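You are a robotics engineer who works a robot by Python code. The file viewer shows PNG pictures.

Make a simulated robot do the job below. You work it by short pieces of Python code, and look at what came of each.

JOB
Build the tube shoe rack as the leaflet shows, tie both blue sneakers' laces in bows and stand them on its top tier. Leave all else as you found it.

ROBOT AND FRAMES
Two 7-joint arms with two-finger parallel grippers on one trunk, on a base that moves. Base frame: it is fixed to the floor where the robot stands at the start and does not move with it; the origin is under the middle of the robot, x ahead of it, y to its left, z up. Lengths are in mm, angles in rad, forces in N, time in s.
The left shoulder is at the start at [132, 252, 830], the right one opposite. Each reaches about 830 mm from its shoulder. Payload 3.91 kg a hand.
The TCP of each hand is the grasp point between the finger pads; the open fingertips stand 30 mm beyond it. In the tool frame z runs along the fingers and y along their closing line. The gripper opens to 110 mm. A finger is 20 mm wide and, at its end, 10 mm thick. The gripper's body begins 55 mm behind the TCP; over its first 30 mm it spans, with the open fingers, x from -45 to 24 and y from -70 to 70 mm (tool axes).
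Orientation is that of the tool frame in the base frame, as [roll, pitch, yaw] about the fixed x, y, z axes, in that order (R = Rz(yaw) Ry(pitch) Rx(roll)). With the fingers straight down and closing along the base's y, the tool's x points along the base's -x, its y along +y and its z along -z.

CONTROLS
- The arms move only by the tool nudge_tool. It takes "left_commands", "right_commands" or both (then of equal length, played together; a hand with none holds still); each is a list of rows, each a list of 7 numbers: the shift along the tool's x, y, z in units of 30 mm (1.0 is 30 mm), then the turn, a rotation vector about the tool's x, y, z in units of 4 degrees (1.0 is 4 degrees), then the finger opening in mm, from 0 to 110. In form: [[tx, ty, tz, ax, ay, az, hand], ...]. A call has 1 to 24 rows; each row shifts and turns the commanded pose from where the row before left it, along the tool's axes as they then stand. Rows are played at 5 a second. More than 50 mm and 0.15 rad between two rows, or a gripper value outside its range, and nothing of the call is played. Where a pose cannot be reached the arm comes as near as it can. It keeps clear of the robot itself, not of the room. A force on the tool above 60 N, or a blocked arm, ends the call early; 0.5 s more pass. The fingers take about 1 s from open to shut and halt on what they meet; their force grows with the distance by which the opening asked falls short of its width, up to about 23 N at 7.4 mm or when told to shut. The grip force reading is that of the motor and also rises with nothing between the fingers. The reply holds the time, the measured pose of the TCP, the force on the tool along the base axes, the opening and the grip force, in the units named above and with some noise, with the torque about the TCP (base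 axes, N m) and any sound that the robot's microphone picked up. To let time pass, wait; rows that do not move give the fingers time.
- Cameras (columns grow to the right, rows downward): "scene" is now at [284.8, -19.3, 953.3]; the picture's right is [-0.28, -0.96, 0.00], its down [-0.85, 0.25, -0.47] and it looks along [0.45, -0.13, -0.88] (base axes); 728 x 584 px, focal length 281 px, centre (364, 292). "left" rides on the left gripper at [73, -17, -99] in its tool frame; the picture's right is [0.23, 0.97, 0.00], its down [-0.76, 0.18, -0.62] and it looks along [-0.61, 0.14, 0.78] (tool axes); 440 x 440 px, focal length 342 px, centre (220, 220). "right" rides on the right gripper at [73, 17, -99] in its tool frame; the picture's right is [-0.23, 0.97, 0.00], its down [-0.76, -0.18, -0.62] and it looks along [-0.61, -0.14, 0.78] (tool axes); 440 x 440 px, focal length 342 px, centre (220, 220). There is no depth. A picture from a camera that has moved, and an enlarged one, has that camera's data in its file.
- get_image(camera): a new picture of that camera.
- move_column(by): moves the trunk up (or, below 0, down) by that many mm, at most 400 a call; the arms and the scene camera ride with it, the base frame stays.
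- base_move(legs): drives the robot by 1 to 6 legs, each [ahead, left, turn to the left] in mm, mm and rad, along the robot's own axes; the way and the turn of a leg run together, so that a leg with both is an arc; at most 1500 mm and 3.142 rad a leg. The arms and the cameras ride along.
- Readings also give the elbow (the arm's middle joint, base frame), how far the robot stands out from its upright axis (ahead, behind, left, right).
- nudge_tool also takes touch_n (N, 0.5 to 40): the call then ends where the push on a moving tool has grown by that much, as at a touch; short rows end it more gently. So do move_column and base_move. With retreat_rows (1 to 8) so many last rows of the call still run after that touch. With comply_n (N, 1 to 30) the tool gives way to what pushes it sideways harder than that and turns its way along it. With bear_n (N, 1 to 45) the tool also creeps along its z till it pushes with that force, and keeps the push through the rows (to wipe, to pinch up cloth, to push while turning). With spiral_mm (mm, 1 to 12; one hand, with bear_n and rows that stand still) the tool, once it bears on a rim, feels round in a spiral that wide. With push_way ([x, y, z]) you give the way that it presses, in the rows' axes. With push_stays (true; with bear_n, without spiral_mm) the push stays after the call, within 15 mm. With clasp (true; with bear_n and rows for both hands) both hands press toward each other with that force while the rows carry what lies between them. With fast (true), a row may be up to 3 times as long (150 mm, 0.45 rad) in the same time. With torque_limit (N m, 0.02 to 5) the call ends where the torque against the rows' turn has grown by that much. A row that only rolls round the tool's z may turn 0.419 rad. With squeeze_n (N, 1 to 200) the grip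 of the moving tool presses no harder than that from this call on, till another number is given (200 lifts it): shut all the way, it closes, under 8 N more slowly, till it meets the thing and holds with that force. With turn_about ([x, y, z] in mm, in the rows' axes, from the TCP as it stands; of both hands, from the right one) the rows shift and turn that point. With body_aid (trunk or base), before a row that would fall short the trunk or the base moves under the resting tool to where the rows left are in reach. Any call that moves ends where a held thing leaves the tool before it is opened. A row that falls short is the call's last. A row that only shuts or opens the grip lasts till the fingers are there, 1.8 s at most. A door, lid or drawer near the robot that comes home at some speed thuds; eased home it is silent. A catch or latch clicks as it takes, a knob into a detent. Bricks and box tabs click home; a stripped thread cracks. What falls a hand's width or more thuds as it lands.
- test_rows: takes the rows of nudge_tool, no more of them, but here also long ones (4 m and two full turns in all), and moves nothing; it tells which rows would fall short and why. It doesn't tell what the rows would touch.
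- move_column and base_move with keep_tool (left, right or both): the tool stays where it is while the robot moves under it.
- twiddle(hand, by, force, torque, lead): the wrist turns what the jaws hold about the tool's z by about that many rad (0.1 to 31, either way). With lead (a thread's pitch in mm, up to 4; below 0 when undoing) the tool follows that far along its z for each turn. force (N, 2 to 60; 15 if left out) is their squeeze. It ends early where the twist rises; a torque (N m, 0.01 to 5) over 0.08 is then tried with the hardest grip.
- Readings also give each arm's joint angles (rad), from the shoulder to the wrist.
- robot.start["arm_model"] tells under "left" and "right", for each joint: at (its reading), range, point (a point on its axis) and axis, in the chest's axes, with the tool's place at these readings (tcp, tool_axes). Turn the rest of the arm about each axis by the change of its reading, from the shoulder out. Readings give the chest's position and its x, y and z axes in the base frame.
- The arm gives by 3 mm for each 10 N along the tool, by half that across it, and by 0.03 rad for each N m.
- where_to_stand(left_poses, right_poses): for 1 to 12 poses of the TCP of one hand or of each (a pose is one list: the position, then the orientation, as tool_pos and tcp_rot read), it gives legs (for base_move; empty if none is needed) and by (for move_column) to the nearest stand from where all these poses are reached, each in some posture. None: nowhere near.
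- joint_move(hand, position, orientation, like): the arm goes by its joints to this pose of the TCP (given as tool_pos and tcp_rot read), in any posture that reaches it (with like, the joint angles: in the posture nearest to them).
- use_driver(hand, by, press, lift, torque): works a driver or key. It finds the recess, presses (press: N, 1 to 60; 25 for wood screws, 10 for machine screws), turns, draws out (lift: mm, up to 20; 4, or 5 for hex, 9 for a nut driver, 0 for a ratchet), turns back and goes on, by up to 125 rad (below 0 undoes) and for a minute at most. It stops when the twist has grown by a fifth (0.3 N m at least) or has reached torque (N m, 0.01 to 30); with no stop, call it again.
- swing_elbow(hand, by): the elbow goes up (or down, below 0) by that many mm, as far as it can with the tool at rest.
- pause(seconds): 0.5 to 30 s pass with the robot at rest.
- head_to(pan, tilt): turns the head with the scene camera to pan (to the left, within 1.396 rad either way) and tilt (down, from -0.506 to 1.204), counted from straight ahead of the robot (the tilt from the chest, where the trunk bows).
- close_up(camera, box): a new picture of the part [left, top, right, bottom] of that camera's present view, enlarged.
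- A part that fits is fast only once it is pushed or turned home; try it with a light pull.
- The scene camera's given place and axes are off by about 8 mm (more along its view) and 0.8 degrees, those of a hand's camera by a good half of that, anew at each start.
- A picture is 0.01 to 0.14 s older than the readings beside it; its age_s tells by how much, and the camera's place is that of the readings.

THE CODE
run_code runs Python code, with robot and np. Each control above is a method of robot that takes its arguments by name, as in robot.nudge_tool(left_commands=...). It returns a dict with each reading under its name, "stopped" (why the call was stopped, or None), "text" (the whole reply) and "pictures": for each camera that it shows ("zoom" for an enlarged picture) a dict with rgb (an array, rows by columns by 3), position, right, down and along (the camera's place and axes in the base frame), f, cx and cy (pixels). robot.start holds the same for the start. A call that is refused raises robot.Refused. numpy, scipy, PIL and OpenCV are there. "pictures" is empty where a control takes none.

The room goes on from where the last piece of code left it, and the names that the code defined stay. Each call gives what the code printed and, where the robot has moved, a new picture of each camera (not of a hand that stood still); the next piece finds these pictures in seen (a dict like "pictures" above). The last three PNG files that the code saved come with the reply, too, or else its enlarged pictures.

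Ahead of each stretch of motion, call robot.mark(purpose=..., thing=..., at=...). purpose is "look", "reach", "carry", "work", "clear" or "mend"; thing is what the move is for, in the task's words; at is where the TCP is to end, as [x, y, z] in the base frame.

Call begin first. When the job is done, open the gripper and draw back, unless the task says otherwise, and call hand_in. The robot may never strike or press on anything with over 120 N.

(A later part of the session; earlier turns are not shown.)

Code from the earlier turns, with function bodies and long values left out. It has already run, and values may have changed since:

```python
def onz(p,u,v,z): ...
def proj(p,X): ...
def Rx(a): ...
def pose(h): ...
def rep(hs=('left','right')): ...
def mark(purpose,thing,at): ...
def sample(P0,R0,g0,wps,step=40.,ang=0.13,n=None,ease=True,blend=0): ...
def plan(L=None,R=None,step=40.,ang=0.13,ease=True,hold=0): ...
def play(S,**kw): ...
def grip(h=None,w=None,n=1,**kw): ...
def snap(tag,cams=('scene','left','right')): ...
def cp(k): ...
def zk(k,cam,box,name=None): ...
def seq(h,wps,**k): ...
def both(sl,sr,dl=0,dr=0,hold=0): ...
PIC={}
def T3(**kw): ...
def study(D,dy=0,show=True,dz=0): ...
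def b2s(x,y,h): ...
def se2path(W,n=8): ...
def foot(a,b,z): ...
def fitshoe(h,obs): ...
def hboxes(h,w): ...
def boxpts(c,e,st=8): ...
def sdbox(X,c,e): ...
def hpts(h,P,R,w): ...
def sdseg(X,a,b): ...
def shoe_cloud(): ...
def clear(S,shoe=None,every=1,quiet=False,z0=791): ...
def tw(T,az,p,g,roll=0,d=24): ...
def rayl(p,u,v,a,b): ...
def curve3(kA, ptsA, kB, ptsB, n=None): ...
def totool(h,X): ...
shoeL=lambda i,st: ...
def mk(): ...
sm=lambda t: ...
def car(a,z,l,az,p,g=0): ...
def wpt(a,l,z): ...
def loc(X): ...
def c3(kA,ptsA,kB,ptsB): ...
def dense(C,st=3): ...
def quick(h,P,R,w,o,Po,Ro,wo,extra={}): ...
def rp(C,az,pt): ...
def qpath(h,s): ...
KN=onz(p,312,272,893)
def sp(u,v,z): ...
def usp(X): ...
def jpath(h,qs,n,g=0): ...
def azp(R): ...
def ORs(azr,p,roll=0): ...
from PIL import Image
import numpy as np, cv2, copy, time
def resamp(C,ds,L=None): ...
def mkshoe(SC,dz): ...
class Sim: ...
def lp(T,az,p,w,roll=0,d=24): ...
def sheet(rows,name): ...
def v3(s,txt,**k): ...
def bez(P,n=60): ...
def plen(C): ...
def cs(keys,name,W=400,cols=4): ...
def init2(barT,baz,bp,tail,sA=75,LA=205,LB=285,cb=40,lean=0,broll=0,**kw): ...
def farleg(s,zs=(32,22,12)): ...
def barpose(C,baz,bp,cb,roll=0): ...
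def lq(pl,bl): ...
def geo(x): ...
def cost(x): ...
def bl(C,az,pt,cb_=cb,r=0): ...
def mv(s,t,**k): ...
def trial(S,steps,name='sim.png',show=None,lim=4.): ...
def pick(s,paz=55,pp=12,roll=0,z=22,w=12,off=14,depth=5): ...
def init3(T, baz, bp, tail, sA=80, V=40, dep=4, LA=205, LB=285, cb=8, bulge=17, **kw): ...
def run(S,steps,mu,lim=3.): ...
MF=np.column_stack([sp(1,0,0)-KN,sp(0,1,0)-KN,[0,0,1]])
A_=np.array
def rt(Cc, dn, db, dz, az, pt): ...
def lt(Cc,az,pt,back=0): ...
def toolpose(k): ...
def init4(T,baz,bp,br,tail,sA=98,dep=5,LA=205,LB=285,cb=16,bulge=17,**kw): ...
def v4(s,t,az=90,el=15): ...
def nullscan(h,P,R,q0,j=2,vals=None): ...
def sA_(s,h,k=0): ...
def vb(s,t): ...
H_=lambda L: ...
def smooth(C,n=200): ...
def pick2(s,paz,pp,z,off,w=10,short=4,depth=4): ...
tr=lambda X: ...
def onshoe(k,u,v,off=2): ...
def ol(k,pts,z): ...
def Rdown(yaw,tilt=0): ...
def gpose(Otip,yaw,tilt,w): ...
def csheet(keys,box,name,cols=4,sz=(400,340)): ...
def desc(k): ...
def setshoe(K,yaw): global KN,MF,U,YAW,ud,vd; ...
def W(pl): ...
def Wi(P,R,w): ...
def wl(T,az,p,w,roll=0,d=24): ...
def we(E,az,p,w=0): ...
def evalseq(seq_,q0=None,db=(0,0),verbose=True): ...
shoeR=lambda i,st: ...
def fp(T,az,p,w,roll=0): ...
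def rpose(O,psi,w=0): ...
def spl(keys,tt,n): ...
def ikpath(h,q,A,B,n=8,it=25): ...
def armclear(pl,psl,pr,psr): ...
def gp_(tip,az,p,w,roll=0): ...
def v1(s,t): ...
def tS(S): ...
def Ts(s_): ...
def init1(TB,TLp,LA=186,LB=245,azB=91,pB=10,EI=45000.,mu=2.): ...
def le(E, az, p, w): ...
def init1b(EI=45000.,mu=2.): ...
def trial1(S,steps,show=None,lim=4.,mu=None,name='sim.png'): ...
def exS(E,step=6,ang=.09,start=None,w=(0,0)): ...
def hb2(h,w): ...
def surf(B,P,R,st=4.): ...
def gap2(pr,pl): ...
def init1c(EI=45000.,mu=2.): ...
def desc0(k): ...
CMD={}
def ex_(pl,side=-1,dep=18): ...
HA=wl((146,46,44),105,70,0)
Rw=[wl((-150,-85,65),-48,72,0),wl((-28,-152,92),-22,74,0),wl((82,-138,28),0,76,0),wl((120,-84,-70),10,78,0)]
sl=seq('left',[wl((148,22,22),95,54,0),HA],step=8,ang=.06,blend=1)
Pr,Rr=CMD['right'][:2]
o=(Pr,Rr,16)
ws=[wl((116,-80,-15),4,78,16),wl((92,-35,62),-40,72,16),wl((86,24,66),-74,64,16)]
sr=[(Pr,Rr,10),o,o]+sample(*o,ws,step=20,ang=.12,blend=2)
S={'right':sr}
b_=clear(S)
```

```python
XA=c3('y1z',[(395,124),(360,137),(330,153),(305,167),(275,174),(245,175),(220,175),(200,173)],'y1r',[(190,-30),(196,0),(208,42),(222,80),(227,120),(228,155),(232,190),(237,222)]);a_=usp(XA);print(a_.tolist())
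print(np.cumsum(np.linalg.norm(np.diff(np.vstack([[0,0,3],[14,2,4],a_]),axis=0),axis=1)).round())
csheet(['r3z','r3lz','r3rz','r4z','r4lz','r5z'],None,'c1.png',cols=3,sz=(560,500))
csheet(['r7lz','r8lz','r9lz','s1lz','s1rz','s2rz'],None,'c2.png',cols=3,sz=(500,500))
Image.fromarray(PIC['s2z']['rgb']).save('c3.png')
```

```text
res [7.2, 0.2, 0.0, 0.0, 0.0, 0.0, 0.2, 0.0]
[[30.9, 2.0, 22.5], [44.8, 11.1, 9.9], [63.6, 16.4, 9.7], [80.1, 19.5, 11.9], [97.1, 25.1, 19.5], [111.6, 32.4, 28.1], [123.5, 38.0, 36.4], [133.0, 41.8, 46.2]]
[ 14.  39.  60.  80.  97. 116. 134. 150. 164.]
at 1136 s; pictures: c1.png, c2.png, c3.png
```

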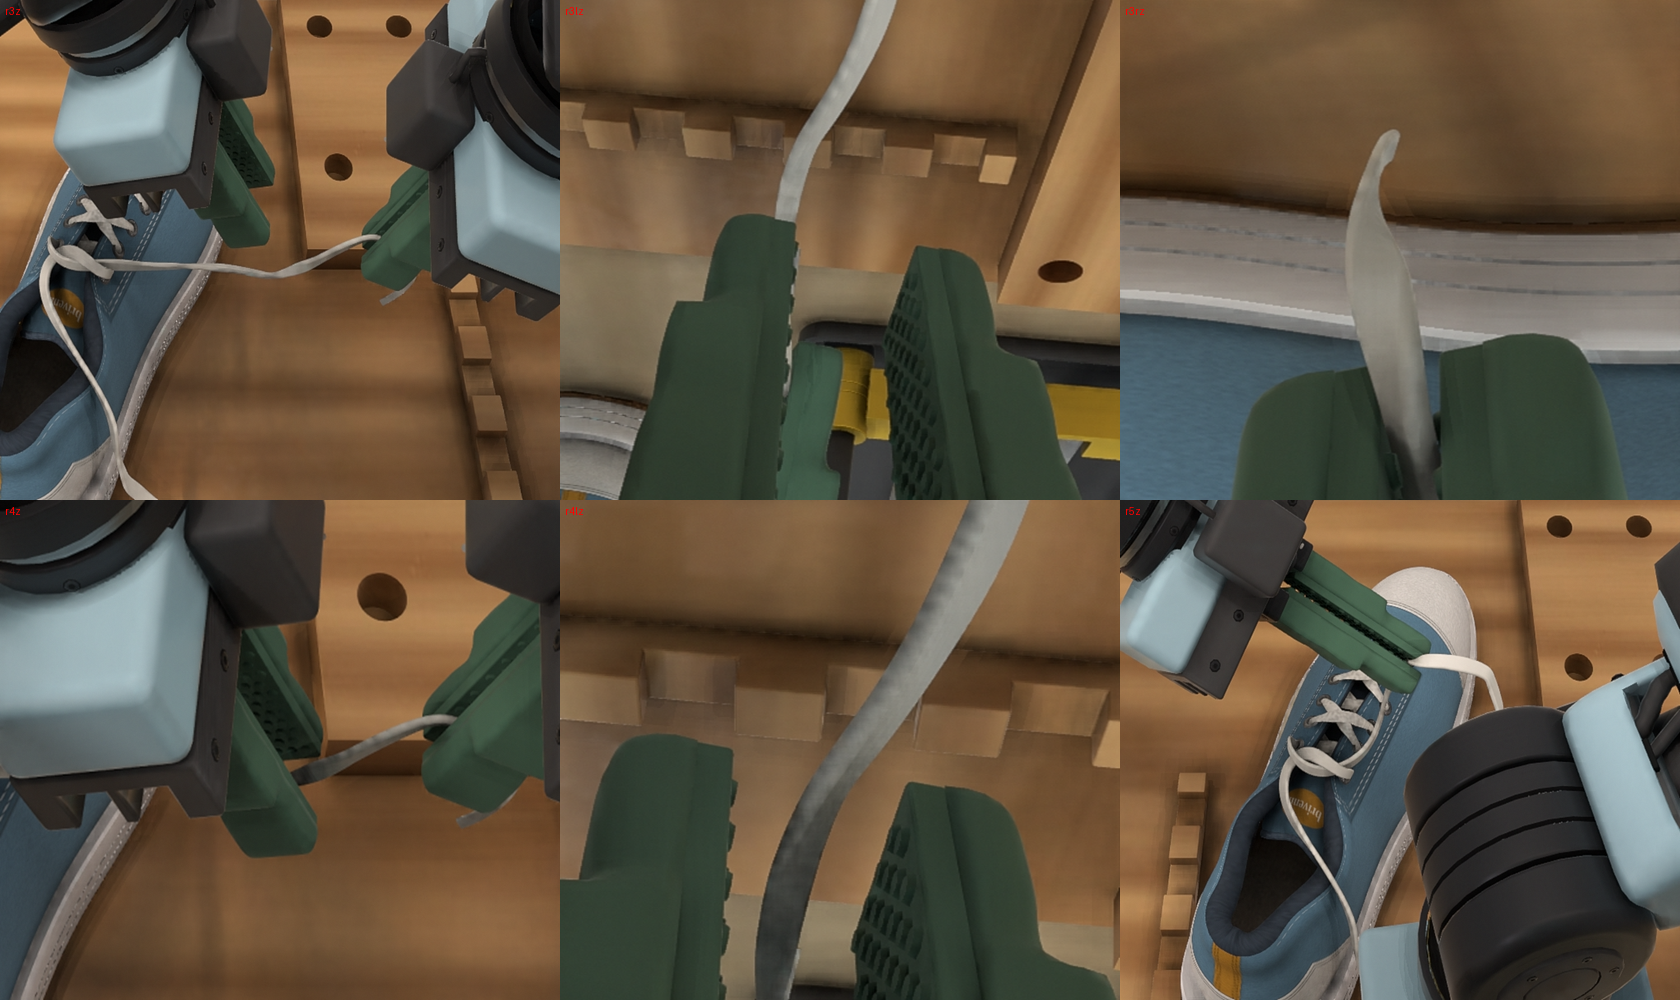

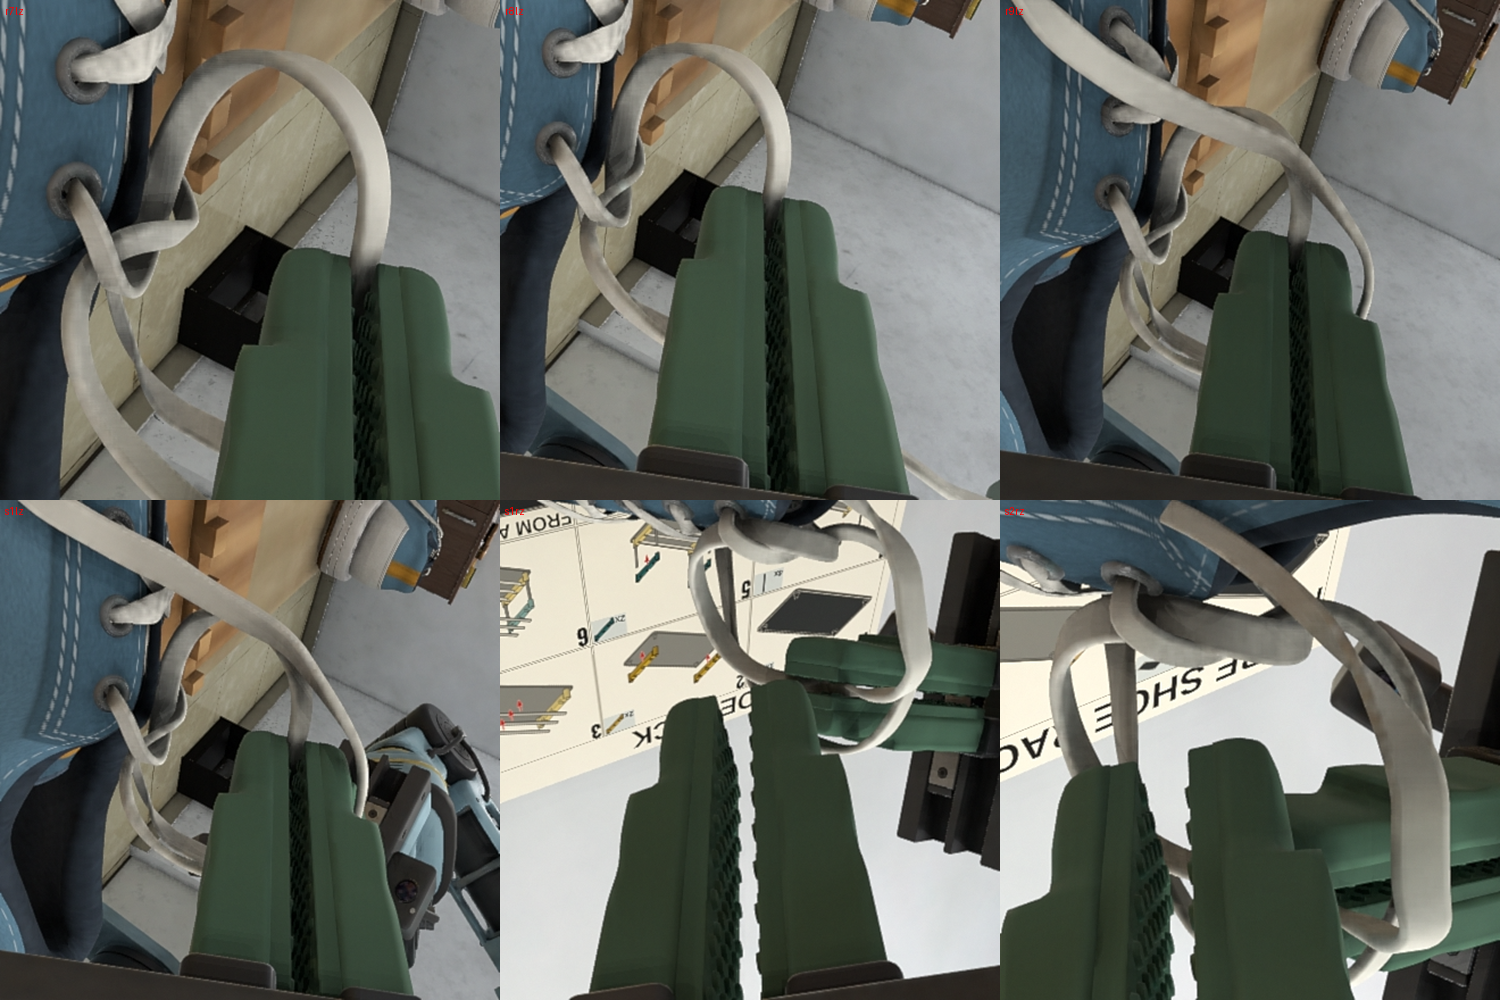

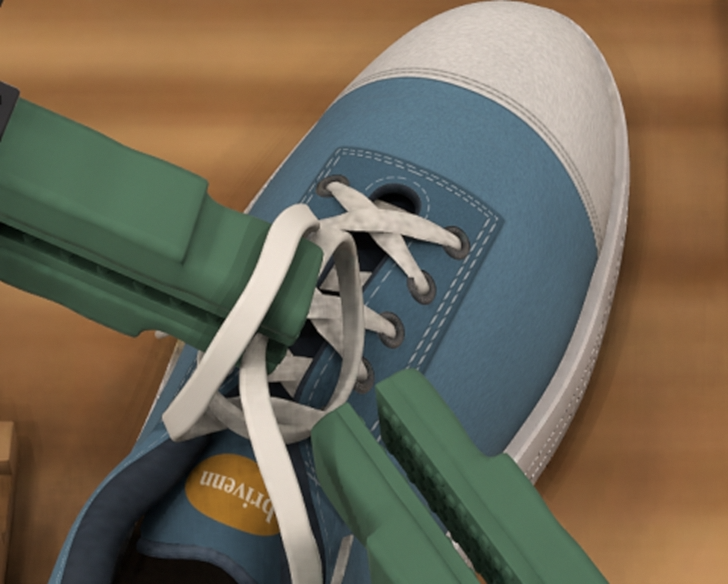

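```python
Ta=A_([104.4,29,24.]);ga=wl(Ta,-69,64,14);print(gap2(ga,HA))
Rz_=lp((0,0,0),-69,64,0)[1][:,2]
S=plan(R=[wl(Ta-22*Rz_,-69,64,14),ga],step=10,hold=1);clear(S)
r=play(S);rep()
snap('y2');zk('y2z','scene',[315,350,405,430],'y2z.png');zk('y2rz','right',[150,60,310,240],'y2rz.png')
```

```text
(26.9, 'ltipb', 'rtipa')
arms 100.1@5  | fingers 29.3@4 ltipb/tipa | hand-arm 85.5@6 ldark | hands 31.9@4 ldark/dark | r_armz 260.3@5  | r_bench 176.1@5 cam | r_jmarg 78.3@5  | r_shoe 78.3@6 cam | r_tipbench 116.2@5 tipa | r_tipshoe 72.6@5 tipb | rack 96.9@6 rarm
left P [683.48 438.52 960.5 ] z [0.173, -0.296, -0.939] y [0.865, 0.502, 0.001] F [ 0.76 -0.02 -0.8 ] T [0.01, 0.0, -0.03] w 3.2 gf 9.3 q [0.96, 0.56, -1.05, 2.13, 0.93, -1.58, 0.23]
right P [710.76 376.99 938.5 ] z [-0.181, 0.399, -0.899] y [-0.911, -0.412, 0.001] F [ 0.77 -0.24 -0.9 ] T [0.0, 0.0, -0.03] w 14.2 gf 0.0 q [1.48, 0.38, -1.64, 1.65, 1.62, -1.09, -0.8]
t 1138.1 stopped None []
at 1138 s; pictures: scene, right, y2z.png, y2rz.png
```

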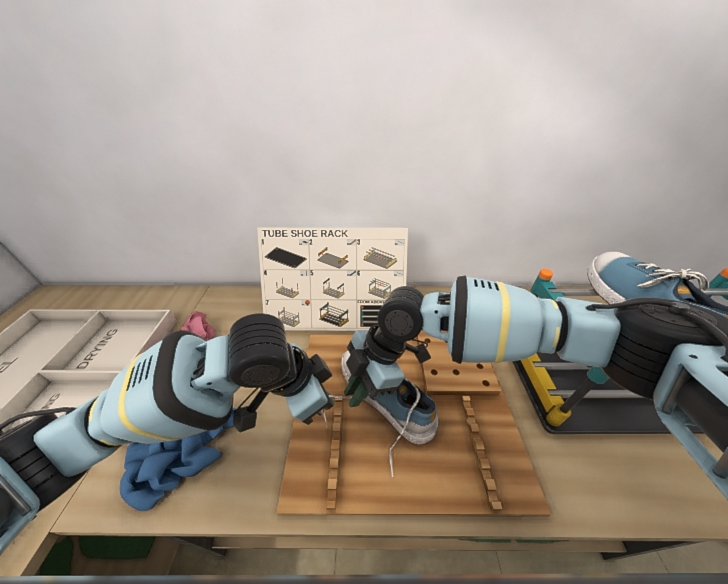

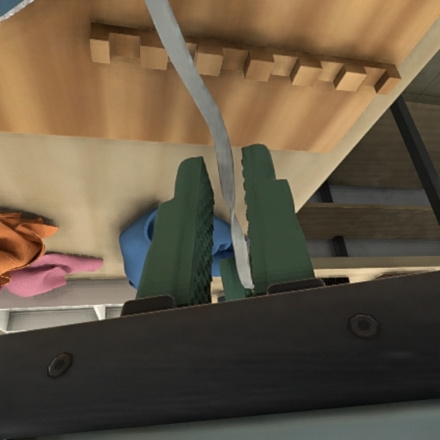

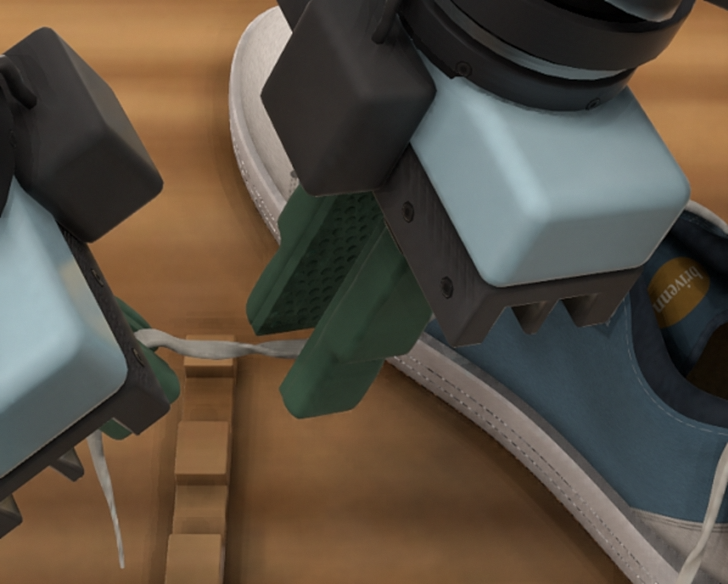

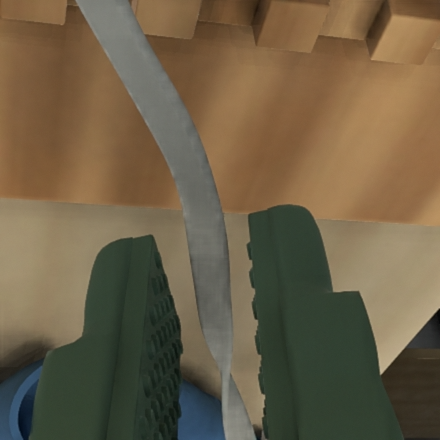

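```python
X=c3('y2z',[(300,348),(275,348),(255,349),(215,349),(180,345)],'y2r',[(157,0),(178,55),(205,100),(220,135),(226,170),(230,200),(234,215),(241,250),(248,285)]);print([totool('right',x).round(1).tolist() for x in X])
X,e=T3(y1rz=(218,268),y2rz=(226,372));print('node',totool('right',X).round(1),e)
X=c3('y1z',[(330,153),(305,167),(290,171),(275,174),(260,175),(245,175)],'y2r',[(157,0),(178,55),(205,100),(220,135),(226,170),(230,200),(234,215),(241,250),(248,285)]);print([totool('right',x).round(1).tolist() for x in X])
Pr,Rr=pose('right')
for c_ in((-10,7.1,30),(-10,-7.1,30),(10,7.1,30),(10,-7.1,30)): print(c_,np.round(proj(cp('y2z'),Pr+Rr@A_(c_))),np.round(proj(cp('y2rz'),Pr+Rr@A_(c_))))
```

```text
res [0.0, 0.0, 0.0, 0.2, 0.2]
[[-1.4, -0.5, 25.2], [-9.1, -1.3, 24.7], [-15.0, -1.7, 24.5], [-28.1, -1.8, 22.0], [-39.7, -2.1, 18.3]]
node [-14.4  -1.2  16.7] [0.2, 0.2]
res [0.0, 0.0, 0.2, 0.2, 0.0, 0.2]
[[46.6, -5.5, 22.7], [28.7, -1.1, 25.5], [17.5, 0.7, 24.4], [8.7, 0.2, 25.9], [-0.6, -0.5, 25.6], [-9.6, -1.5, 25.3]]
(-10, 7.1, 30) [276. 389.] [263. 300.]
(-10, -7.1, 30) [256. 342.] [186. 315.]
(10, 7.1, 30) [340. 378.] [242. 199.]
(10, -7.1, 30) [320. 333.] [158. 217.]
at 1138 s; pictures: none, as the robot has not moved
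```

```python
Pr,Rr=CMD['right'][:2];a=(Pr+Rr@A_([0,-.5,1.5]),Rr,14)
r=play({'right':[a]});r=grip('right',0);rep();print(Ts([(*pose('right'),0)]))
Bp=np.array([onz(cp('y1z'),*q_,793) for q_ in((410,465),(407,430),(404,400),(404,372),(418,342))]);print(Bp.round(1),np.cumsum(np.linalg.norm(np.diff(Bp,axis=0),axis=1)).round(),usp(Bp).tolist())
snap('y3',('right',));zk('y3rz','right',[150,60,310,240],'y3rz.png');zk('y3z','scene',[365,410,445,490],'y3z.png')
```

```text
left P [683.38 438.56 960.4 ] z [0.173, -0.296, -0.939] y [0.865, 0.502, 0.001] F [-0.05  0.13 -0.3 ] T [-0.01, 0.02, -0.03] w 3.2 gf 8.7 q [0.96, 0.56, -1.05, 2.13, 0.93, -1.58, 0.23]
right P [710.86 377.93 938.1 ] z [-0.173, 0.398, -0.901] y [-0.911, -0.413, -0.008] F [1.16 0.13 0.4 ] T [0.02, 0.0, 0.03] w 2.7 gf 23.2 q [1.47, 0.38, -1.64, 1.65, 1.61, -1.08, -0.79]
t 1139.3 stopped None []
[[103.6  29.   23.5]]
[[606.3 307.9 793. ]
 [622.9 308.4 793. ]
 [637.8 309.  793. ]
 [652.2 307.9 793. ]
 [668.3 298.7 793. ]] [17. 32. 46. 65.] [[118.4, -98.2, -100.0], [106.9, -86.2, -100.0], [96.8, -75.3, -100.0], [85.9, -65.8, -100.0], [68.0, -61.0, -100.0]]
at 1139 s; pictures: scene, right, y3rz.png, y3z.png
```

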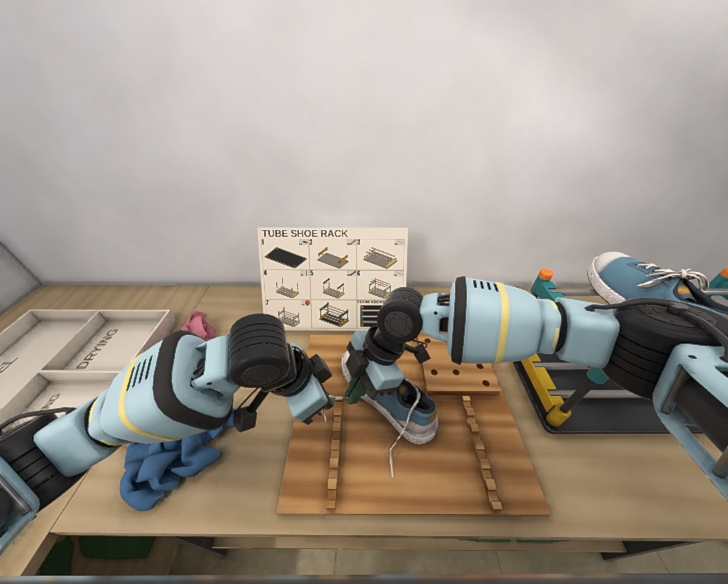

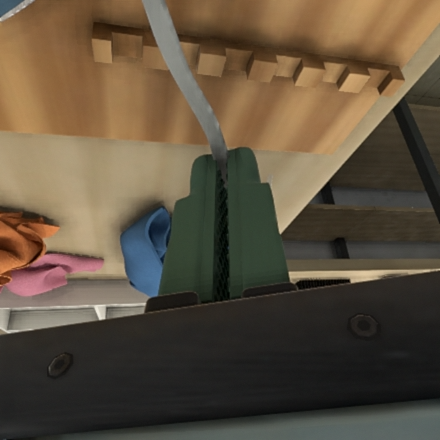

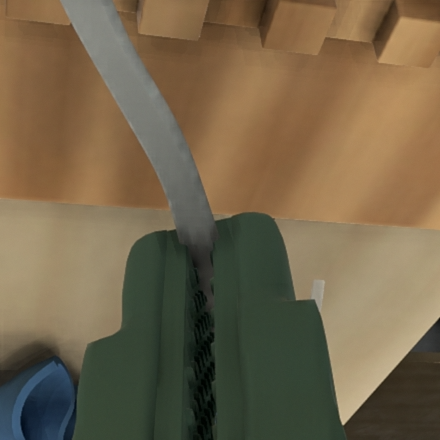

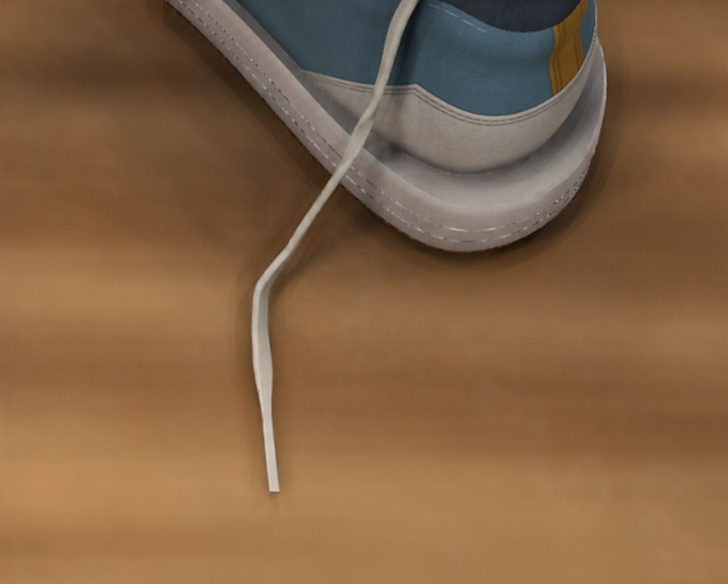

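```python
Pl,Rl=CMD['left'][:2]
o=(Pl,Rl,16);pkB=A_([641,309,0.])
Lw=[(Pl-38*Rl[:,2]+MF@A_([12,0,0]),Rl,16),fp([648,385,935],-25,80,16),fp(pkB+[0,0,828],0,86,16)]
sl=[(Pl,Rl,10),o]+sample(*o,Lw,step=20,ang=.11,blend=2)
WAIT=wl((38,24,72),-76,35,0,25)
sr=seq('right',[wl((78,28,52),-73,54,0,8),WAIT],step=10,ang=.08,blend=2)
S=both(sl,sr,dr=4);print(len(sl),len(sr));b_=clear(S);tS(S)
print([round(np.linalg.norm(ex_(x,1,6.5)-KN-[0,0,3])) for x in sr])
assert b_['hands'][0]>15 and b_['arms'][0]>15 and b_['rack'][0]>15
mark('reach','right sneaker inner lace',pkB+[0,0,820])
r=play(S);rep()
snap('y4');zk('y4z','scene',[330,320,470,460],'y4z.png');zk('y4lz','left',[120,0,340,240],'y4lz.png');zk('y4rz','right',[100,0,360,240],'y4rz.png')
```

```text
18 11
arms 97.1@1  | fingers 26.6@0 ltipb/tipa | hand-arm 63.4@17 rdark | hands 29.4@1 ldark/dark | l_armz 135.6@17  | l_bench 114.1@17 body | l_jmarg 6.1@10  | l_shoe 26.4@17 body | l_tipbench 30.3@17 tipa | l_tipshoe 27.7@17 tipb | r_armz 238.7@17  | r_bench 142.2@17 cam | r_jmarg 69.2@14  | r_shoe 77.1@0 cam | r_tipbench 114.9@3 tipb | r_tipshoe 64.3@12 tipa | rack 57.4@17 rarm
every row is in reach
[98, 94, 90, 88, 85, 82, 79, 77, 75, 75, 74]
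left P [636.38 310.04 852.4 ] z [0.065, -0.001, -0.998] y [0.004, 1.0, -0.001] F [-1.15 -0.35  0.3 ] T [-0.02, 0.01, 0.0] w 16.2 gf 0.1 q [0.96, 0.08, -1.39, 1.67, 0.73, -1.71, 1.44]
right P [760.26 320.21 978.2 ] z [-0.421, 0.704, -0.573] y [-0.649, -0.675, -0.352] F [ 0.39  0.37 -0.5 ] T [0.04, 0.01, 0.02] w 2.7 gf 23.2 q [1.28, 0.48, -1.3, 1.33, 2.12, -1.32, -1.91]
t 1143.7 stopped None []
at 1144 s; pictures: scene, right, left, y4z.png, y4lz.png, y4rz.png
```

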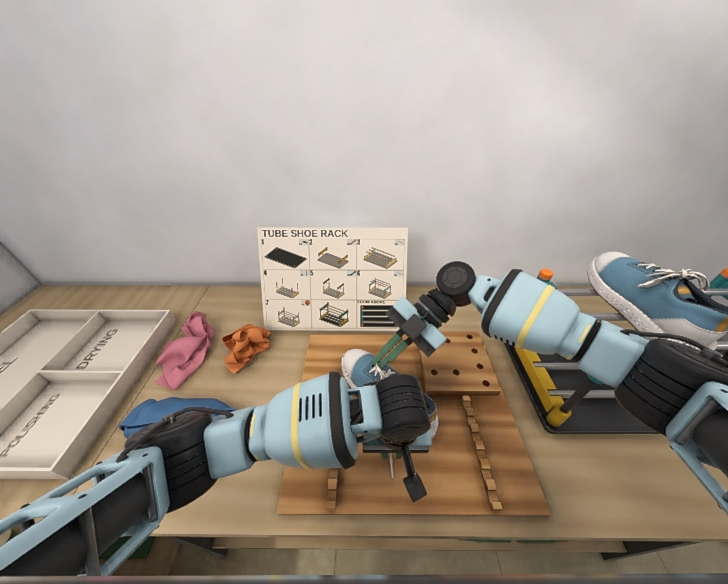

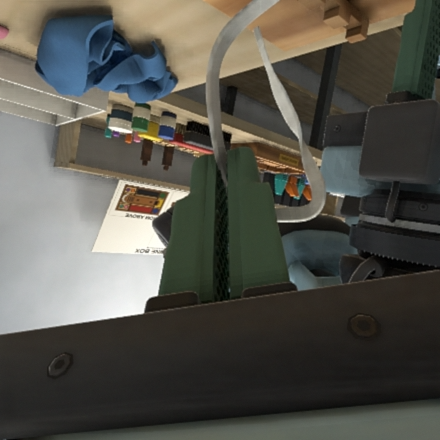

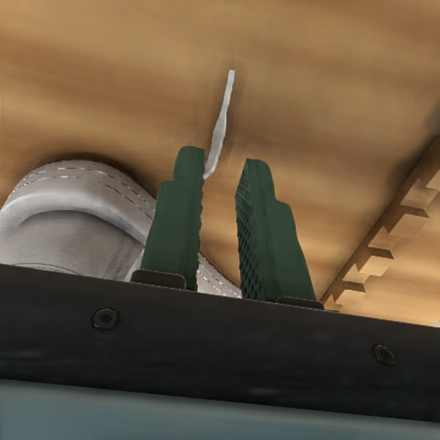

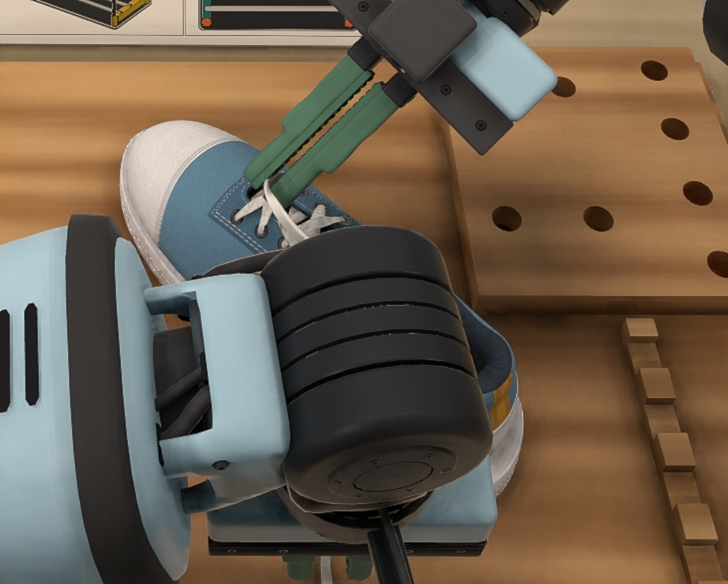

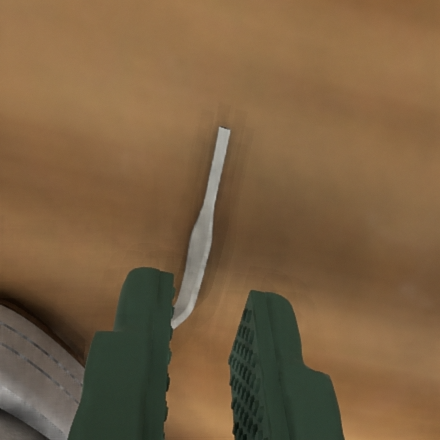

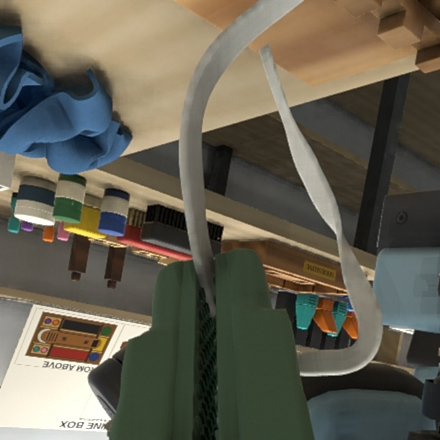

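```python
Bp=np.array([onz(cp('y4lz'),*q_,792) for q_ in((224,128),(209,200),(200,245),(190,295),(177,322))]);print(Bp.round(1),np.cumsum(np.linalg.norm(np.diff(Bp,axis=0),axis=1)).round())
Pl,Rl=pose('left')
for c_ in((10,8.1,30),(10,-8.1,30)): print(c_,np.round(proj(cp('y4lz'),Pl+Rl@A_(c_))))
print([totool('left',x).round(1).tolist() for x in Bp])
print(quick('left',*fp([640,309,795],0,87,16),'right',*WAIT))
```

```text
[[605.  309.3 792. ]
 [623.2 309.9 792. ]
 [636.2 310.5 792. ]
 [652.3 311.2 792. ]
 [662.4 309.4 792. ]] [18. 31. 47. 58.]
(10, 8.1, 30) [237. 285.]
(10, -8.1, 30) [168. 270.]
[[35.2, -0.8, 58.2], [17.0, -0.1, 59.4], [4.1, 0.5, 60.3], [-12.0, 1.2, 61.3], [-22.0, -0.5, 62.0]]
{'ofing': 57.5, 'obody': 63.2, 'shoe': 14.4}
at 1144 s; pictures: none, as the robot has not moved
```

```python
Tp=A_([641,310,0.])
r=play(plan(L=[fp(Tp+[0,0,802],0,87,15)],step=12,ang=.06))
r=play(plan(L=[fp(Tp+[0,0,790],0,87,15)],step=2,ease=False),touch_n=3);rep()
CMD.pop('left',None)
if r['stopped']:
    r=grip('left',0);rep()
snap('y5',('left',));zk('y5lz','left',[140,40,320,240],'y5lz.png')
```

```text
STOPPED: stopped in row 6 (left hand): the force on the tool changed by as much as was asked; the commanded pose now lies on the row's line, as far along as the tool got
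left P [636.96 311.54 818.5 ] z [0.05, -0.003, -0.999] y [0.005, 1.0, -0.003] F [-0.48 -0.33 -0.1 ] T [0.01, 0.04, -0.01] w 15.0 gf 0.0 q [0.94, 0.08, -1.42, 1.59, 0.71, -1.62, 1.41]
right P [760.12 320.38 978.3 ] z [-0.421, 0.704, -0.573] y [-0.649, -0.675, -0.352] F [0.31 0.19 0.  ] T [-0.0, -0.03, -0.01] w 2.7 gf 23.0 q [1.28, 0.48, -1.3, 1.33, 2.12, -1.32, -1.91]
t 1147.0 stopped stopped in row 6 (left hand): the force on the tool changed by as much as was asked; the commanded pose now lies on the row's line, as far along as the tool got []
left P [637.57 311.92 818.3 ] z [0.05, -0.003, -0.999] y [0.005, 1.0, -0.003] F [-0.27 -0.1   0.  ] T [-0.0, -0.01, 0.02] w 2.1 gf 23.1 q [0.94, 0.08, -1.42, 1.59, 0.71, -1.62, 1.41]
right P [760.26 320.21 978.3 ] z [-0.421, 0.704, -0.573] y [-0.649, -0.675, -0.352] F [ 0.27 -0.13  0.4 ] T [0.01, -0.0, 0.0] w 2.7 gf 22.9 q [1.28, 0.48, -1.3, 1.33, 2.12, -1.32, -1.91]
t 1147.7 stopped None []
at 1148 s; pictures: scene, left, y5lz.png
```

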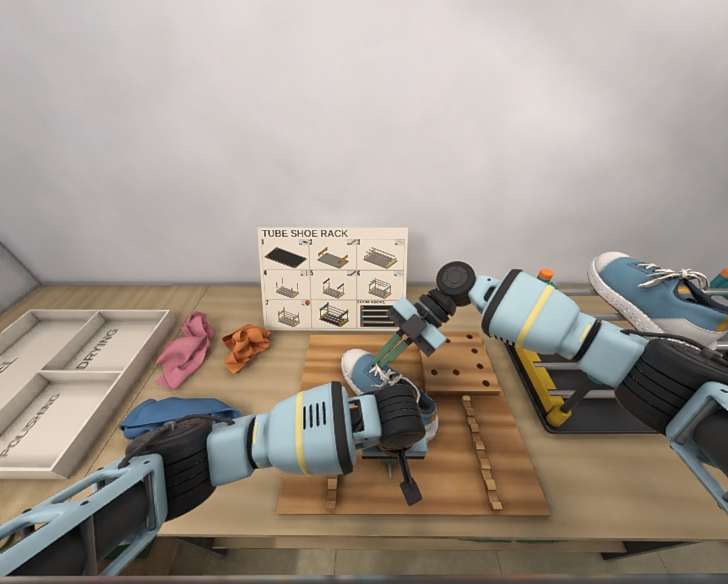

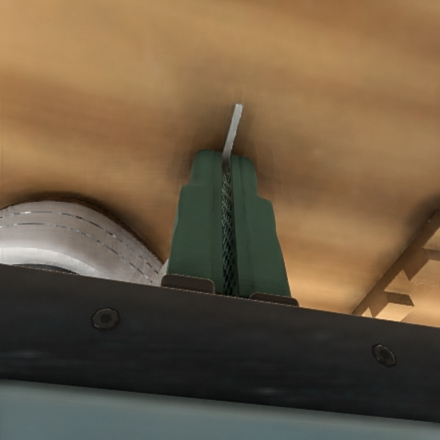

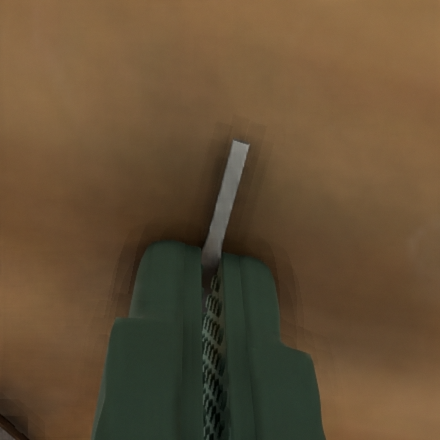

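```python
CMD={}
Lw=[wl((96,-82,-35),48,82,0),wl((72,-100,62),62,66,0),wl((14,-72,172),84,62,0)]
sl=seq('left',Lw,step=24,ang=.1,blend=2)
BAR=wl((-3,-2,41),-78,21,0,84)
sr=seq('right',[wl((16,8,58),-77,27,0,58),BAR],step=7,ang=.1,blend=2)
S=both(sl,sr,dr=len(sl)-4);print(len(sl),len(sr));b_=clear(S);tS(S)
print([round(np.linalg.norm(ex_(x,-1,3)-sp(-14,-3,3))) for x in sl])
for h in S: Q,ps=qpath(h,S[h]);print(h,Q[-1].round(2),ps[3].round(),ps[5].round())
```

```text
14 12
arms 129.3@2  | fingers 75.3@10 rfina/tipa | hand-arm 64.9@0 rbody | hands 43.8@11 rdark/tipa | l_armz 164.0@0  | l_bench 92.4@0 body | l_jmarg 16.7@7  | l_shoe 21.1@0 body | l_tipbench 8.8@0 tipb | l_tipshoe 33.3@0 tipb | r_armz 161.6@21  | r_bench 103.9@21 body | r_jmarg 0.0@19  | r_shoe 64.4@18 body | r_tipbench 129.7@21 tipa | r_tipshoe 30.7@21 tipa | rack 30.8@18 rarm
every row is in reach
[153, 142, 133, 126, 122, 122, 127, 134, 137, 143, 152, 164, 178, 185]
left [ 1.39  0.04 -1.24  1.91  0.88 -1.71  0.95] [ 643.  602. 1141.] [ 620.  316. 1254.]
right [ 0.94  0.26 -0.58  0.99  1.76 -1.82 -3.  ] [ 571.   44. 1030.] [ 869.  123. 1011.]
at 1148 s; pictures: scene
```

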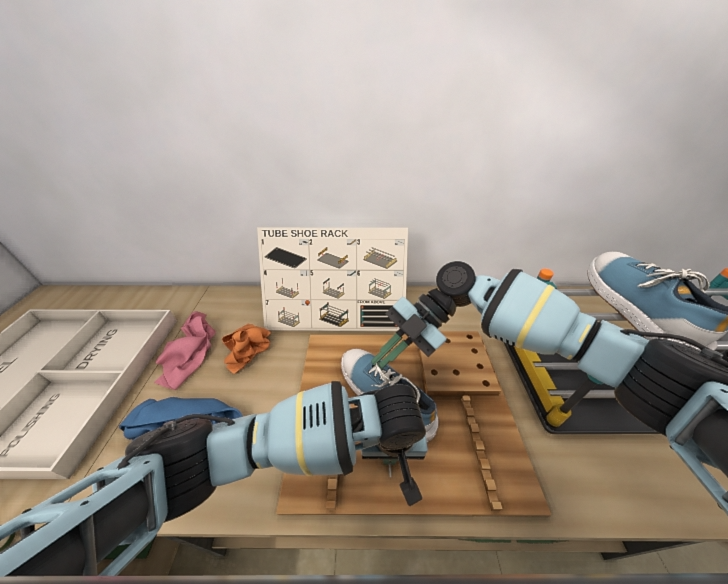

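```python
Lw=[wl((108,-92,-35),48,80,0),wl((82,-122,65),62,62,0),wl((14,-76,174),84,62,0)]
sl=seq('left',Lw,step=25,ang=.1,blend=2)
S=both(sl,sr,dr=len(sl)-4);b_=clear(S);tS(S);print([round(np.linalg.norm(ex_(x,-1,3)-sp(-14,-3,3))) for x in sl])
assert b_['hands'][0]>15 and b_['arms'][0]>15 and b_['rack'][0]>15
mark('work','right sneaker laces, bow',BAR[0])
r=play(S);rep();print(Ts([(*pose('right'),0)]),Ts([(*pose('left'),0)]))
snap('y6');zk('y6z','scene',[350,335,450,435],'y6z.png');zk('y6lz','left',[60,0,380,260],'y6lz.png');zk('y6rz','right',[120,0,400,280],'y6rz.png')
```

```text
arms 134.9@0  | fingers 85.1@11 rfina/tipa | hand-arm 68.8@0 rbody | hands 51.2@12 ltipa/dark | l_armz 163.0@0  | l_bench 92.3@0 body | l_jmarg 12.9@7  | l_shoe 24.6@0 body | l_tipbench 8.8@0 tipa | l_tipshoe 35.9@0 tipb | r_armz 161.6@21  | r_bench 103.9@21 body | r_jmarg 0.0@19  | r_shoe 64.4@18 body | r_tipbench 129.7@21 tipa | r_tipshoe 30.7@21 tipa | rack 30.8@18 rarm
every row is in reach
[156, 149, 146, 142, 140, 143, 150, 156, 154, 157, 162, 171, 182, 188]
left P [ 688.1   256.65 1087.  ] z [0.361, -0.299, -0.883] y [0.628, 0.778, -0.007] F [-0.08 -0.18  0.1 ] T [-0.0, -0.01, 0.0] w 2.1 gf 23.2 q [1.38, 0.03, -1.23, 1.91, 0.87, -1.72, 0.95]
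right P [771.46 273.01 945.2 ] z [-0.502, 0.781, -0.371] y [0.05, -0.402, -0.914] F [-0.22 -0.01  0.8 ] T [-0.03, -0.03, 0.04] w 2.7 gf 22.9 q [0.89, 0.2, -0.44, 1.03, 1.63, -1.89, -3.01]
t 1152.7 stopped None ['right hand out of reach, approached as far as the arm can: row 22 (row 22: joint 7 at its end (1 is at the shoulder); short by 3.0 mm and 0.052 rad)']
[[-1.3 -1.4 43.3]] [[ 13.1 -75.6 172.8]]
at 1153 s; pictures: scene, right, left, y6z.png, y6lz.png, y6rz.png
```

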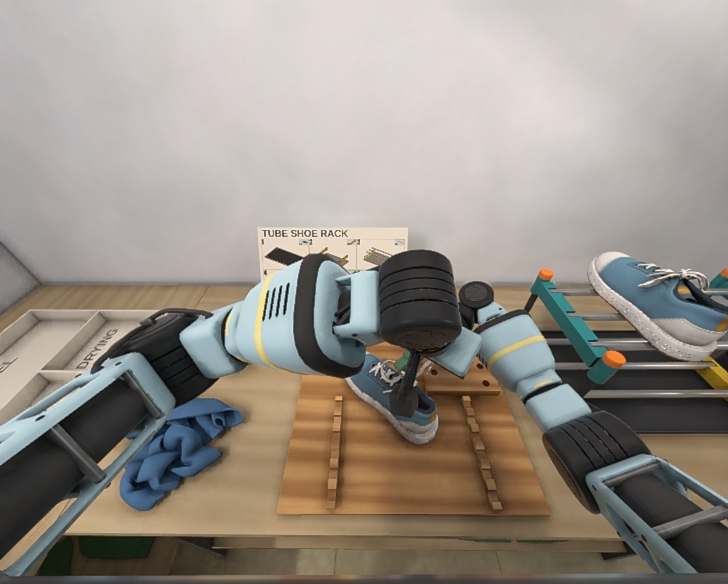

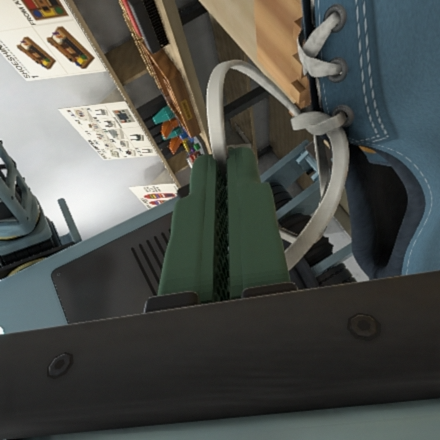

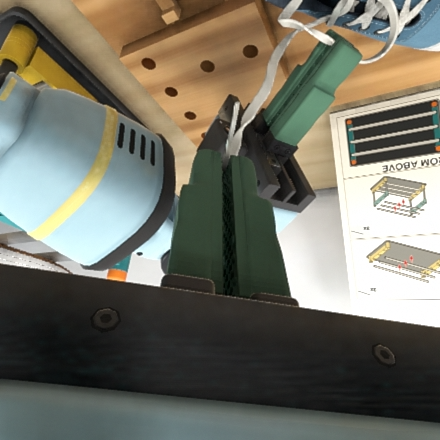

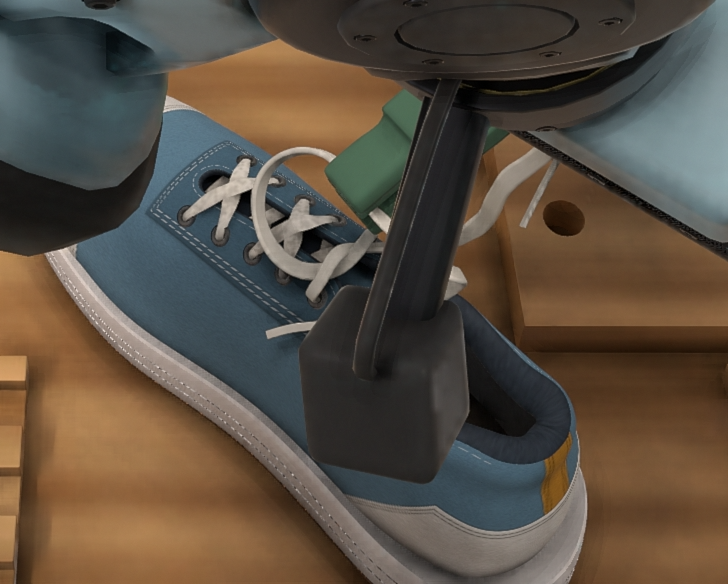

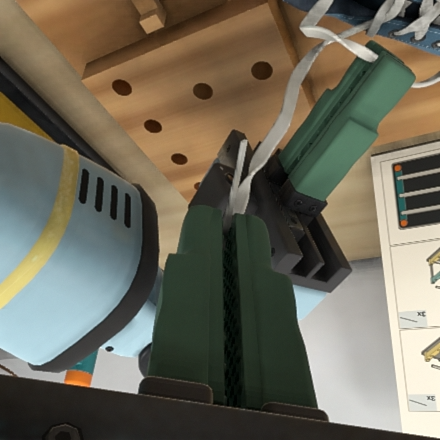

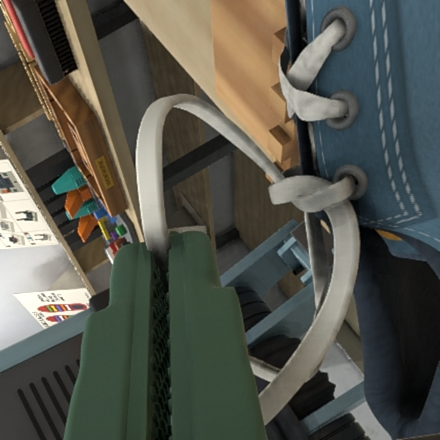

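```python
RG=c3('y6z',[(328,157),(305,150),(280,156),(262,178),(256,212),(266,245),(292,266),(318,272)],'y6rz',[(157,250),(152,200),(150,140),(160,108),(182,100),(210,112),(245,148),(275,178),(300,195)]);RGl=usp(RG);print(RGl.tolist(),plen(RG))
Pr,Rr=pose('right');print('bar exit',usp(ex_((Pr,Rr),1,6.5)),'tail exit',usp(ex_((Pr,Rr),-1,6.5)))
XB=c3('y6lz',[(237,205),(262,165),(283,125),(295,85),(308,60),(330,40)],'y6z',[(560,150),(535,160),(505,185),(485,220),(462,238),(420,250),(390,250)]);print('B',usp(XB).tolist())
print('tail end',usp(onz(cp('y6z'),268,334,880)),usp(onz(cp('y6z'),268,334,870)),'tail bend',usp(onz(cp('y6z'),465,285,900)))
print('left exit',usp(ex_(pose('left'),-1,3)))
zk('y6rz2','right',[270,80,380,300],'y6rz2.png');zk('y6lz2','left',[240,0,420,100],'y6lz2.png')
```

```text
res [0.2, 0.0, 0.0, 0.0, 0.2, 0.2, 0.2, 0.2]
[[-6.2, 17.1, 40.7], [-5.5, 27.2, 35.6], [-1.4, 35.1, 27.9], [8.7, 34.7, 25.2], [22.6, 25.2, 28.9], [31.9, 12.1, 33.0], [17.2, 11.0, 3.5], [11.7, 3.5, 2.1]] 109.74729296462641
bar exit [-4.5  7.9 41.9] tail exit [  1.  -11.   45.1]
res [0.0, 0.0, 0.0, 0.0, 0.2, 0.2]
B [[20.8, -71.8, 159.5], [18.4, -64.1, 139.2], [47.1, -69.0, 149.7], [6.4, -49.2, 82.2], [-19.3, -32.3, 29.1], [-24.1, -17.4, 0.2]]
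tail end [ 35.8   5.1 -13. ] [ 31.4   8.5 -23. ] tail bend [-19.  -38.8   7. ]
left exit [  2.9 -74.5 174.8]
at 1153 s; pictures: y6rz2.png, y6lz2.png
```

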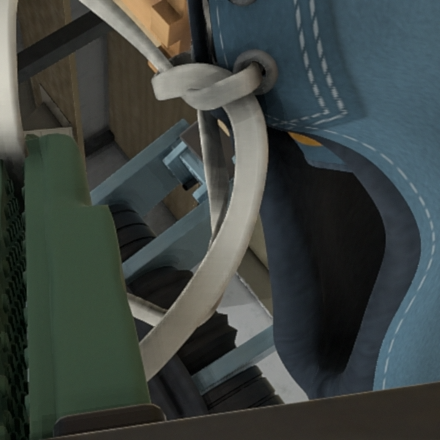

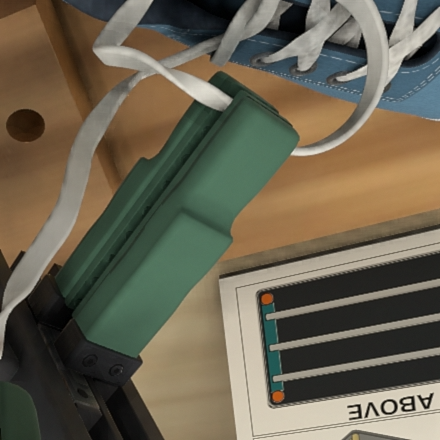

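```python
RG=c3('y6lz2',[(300,152),(335,147),(365,122),(382,80),(381,45),(368,18),(352,0)],'y6z',[(335,162),(328,157),(305,150),(280,156),(262,178),(256,212),(266,245),(292,266),(318,272),(335,262)]);print(usp(RG).tolist())
RG2=c3('y6lz2',[(300,152),(335,147),(365,122),(382,80),(381,45),(368,18),(352,0)],'y6rz',[(157,250),(152,200),(150,140),(160,108),(182,100),(210,112),(245,148),(275,178),(300,195)]);print(usp(RG2).tolist())
X,e=T3(y6lz2=(98,50),y6z=(466,284));print('bend',usp(X),e)
XB=c3('y6lz2',[(220,45),(185,58),(150,72),(118,92),(95,130),(75,190),(55,250),(20,295)],'y6rz',[(335,200),(345,240),(335,300),(305,360),(270,405),(230,440)]);print('B',usp(XB).tolist())
XT=c3('y6lz2',[(228,105),(190,85),(160,68),(125,57),(98,50),(115,25),(140,0)],'y6rz2',[(100,280),(130,300),(165,318),(190,310),(210,270),(218,210),(210,150),(205,100)]);print('tail',usp(XT).tolist())
```

```text
res [0.0, 0.0, 0.0, 0.0, 0.0, 0.0, 0.8]
[[-8.9, 25.3, 32.2], [2.2, 27.5, 41.1], [94.1, -58.2, 176.1], [93.0, -54.3, 167.1], [29.4, 18.4, 39.2], [30.7, 14.0, 33.2], [18.3, 22.6, 4.2]]
res [0.0, 0.0, 3.0, 0.2, 0.2, 0.2, 0.4]
[[-15.5, 31.2, 22.5], [-5.5, 34.9, 29.4], [3.5, 36.2, 27.4], [13.4, 35.0, 23.6], [24.2, 24.3, 29.1], [30.3, 14.4, 32.3], [33.8, 6.2, 35.0]]
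bend [-23.  -35.8   0.8] [1.2, 1.2]
res [2.4, 0.2, 0.0, 0.2, 0.0, 2.2, 11.6, 25.8]
B [[-9.1, -2.2, -0.6], [-14.3, -9.5, 2.5], [-17.5, -19.6, 10.1], [-19.1, -28.9, 21.4], [-22.4, -34.3, 36.1], [-28.6, -35.5, 53.7], [-46.3, -28.6, 56.4], [-59.6, -27.4, 59.9]]
res [5.4, 0.0, 0.2, 0.2, 0.0, 0.0, 0.0]
tail [[-18.4, 4.8, 10.7], [-16.1, -6.8, 11.0], [-13.6, -18.6, 12.7], [-0.6, -36.3, 33.8], [-7.3, -41.4, 25.0], [4.3, -42.1, 30.7], [13.8, -39.9, 32.9]]
at 1153 s; pictures: none, as the robot has not moved
```

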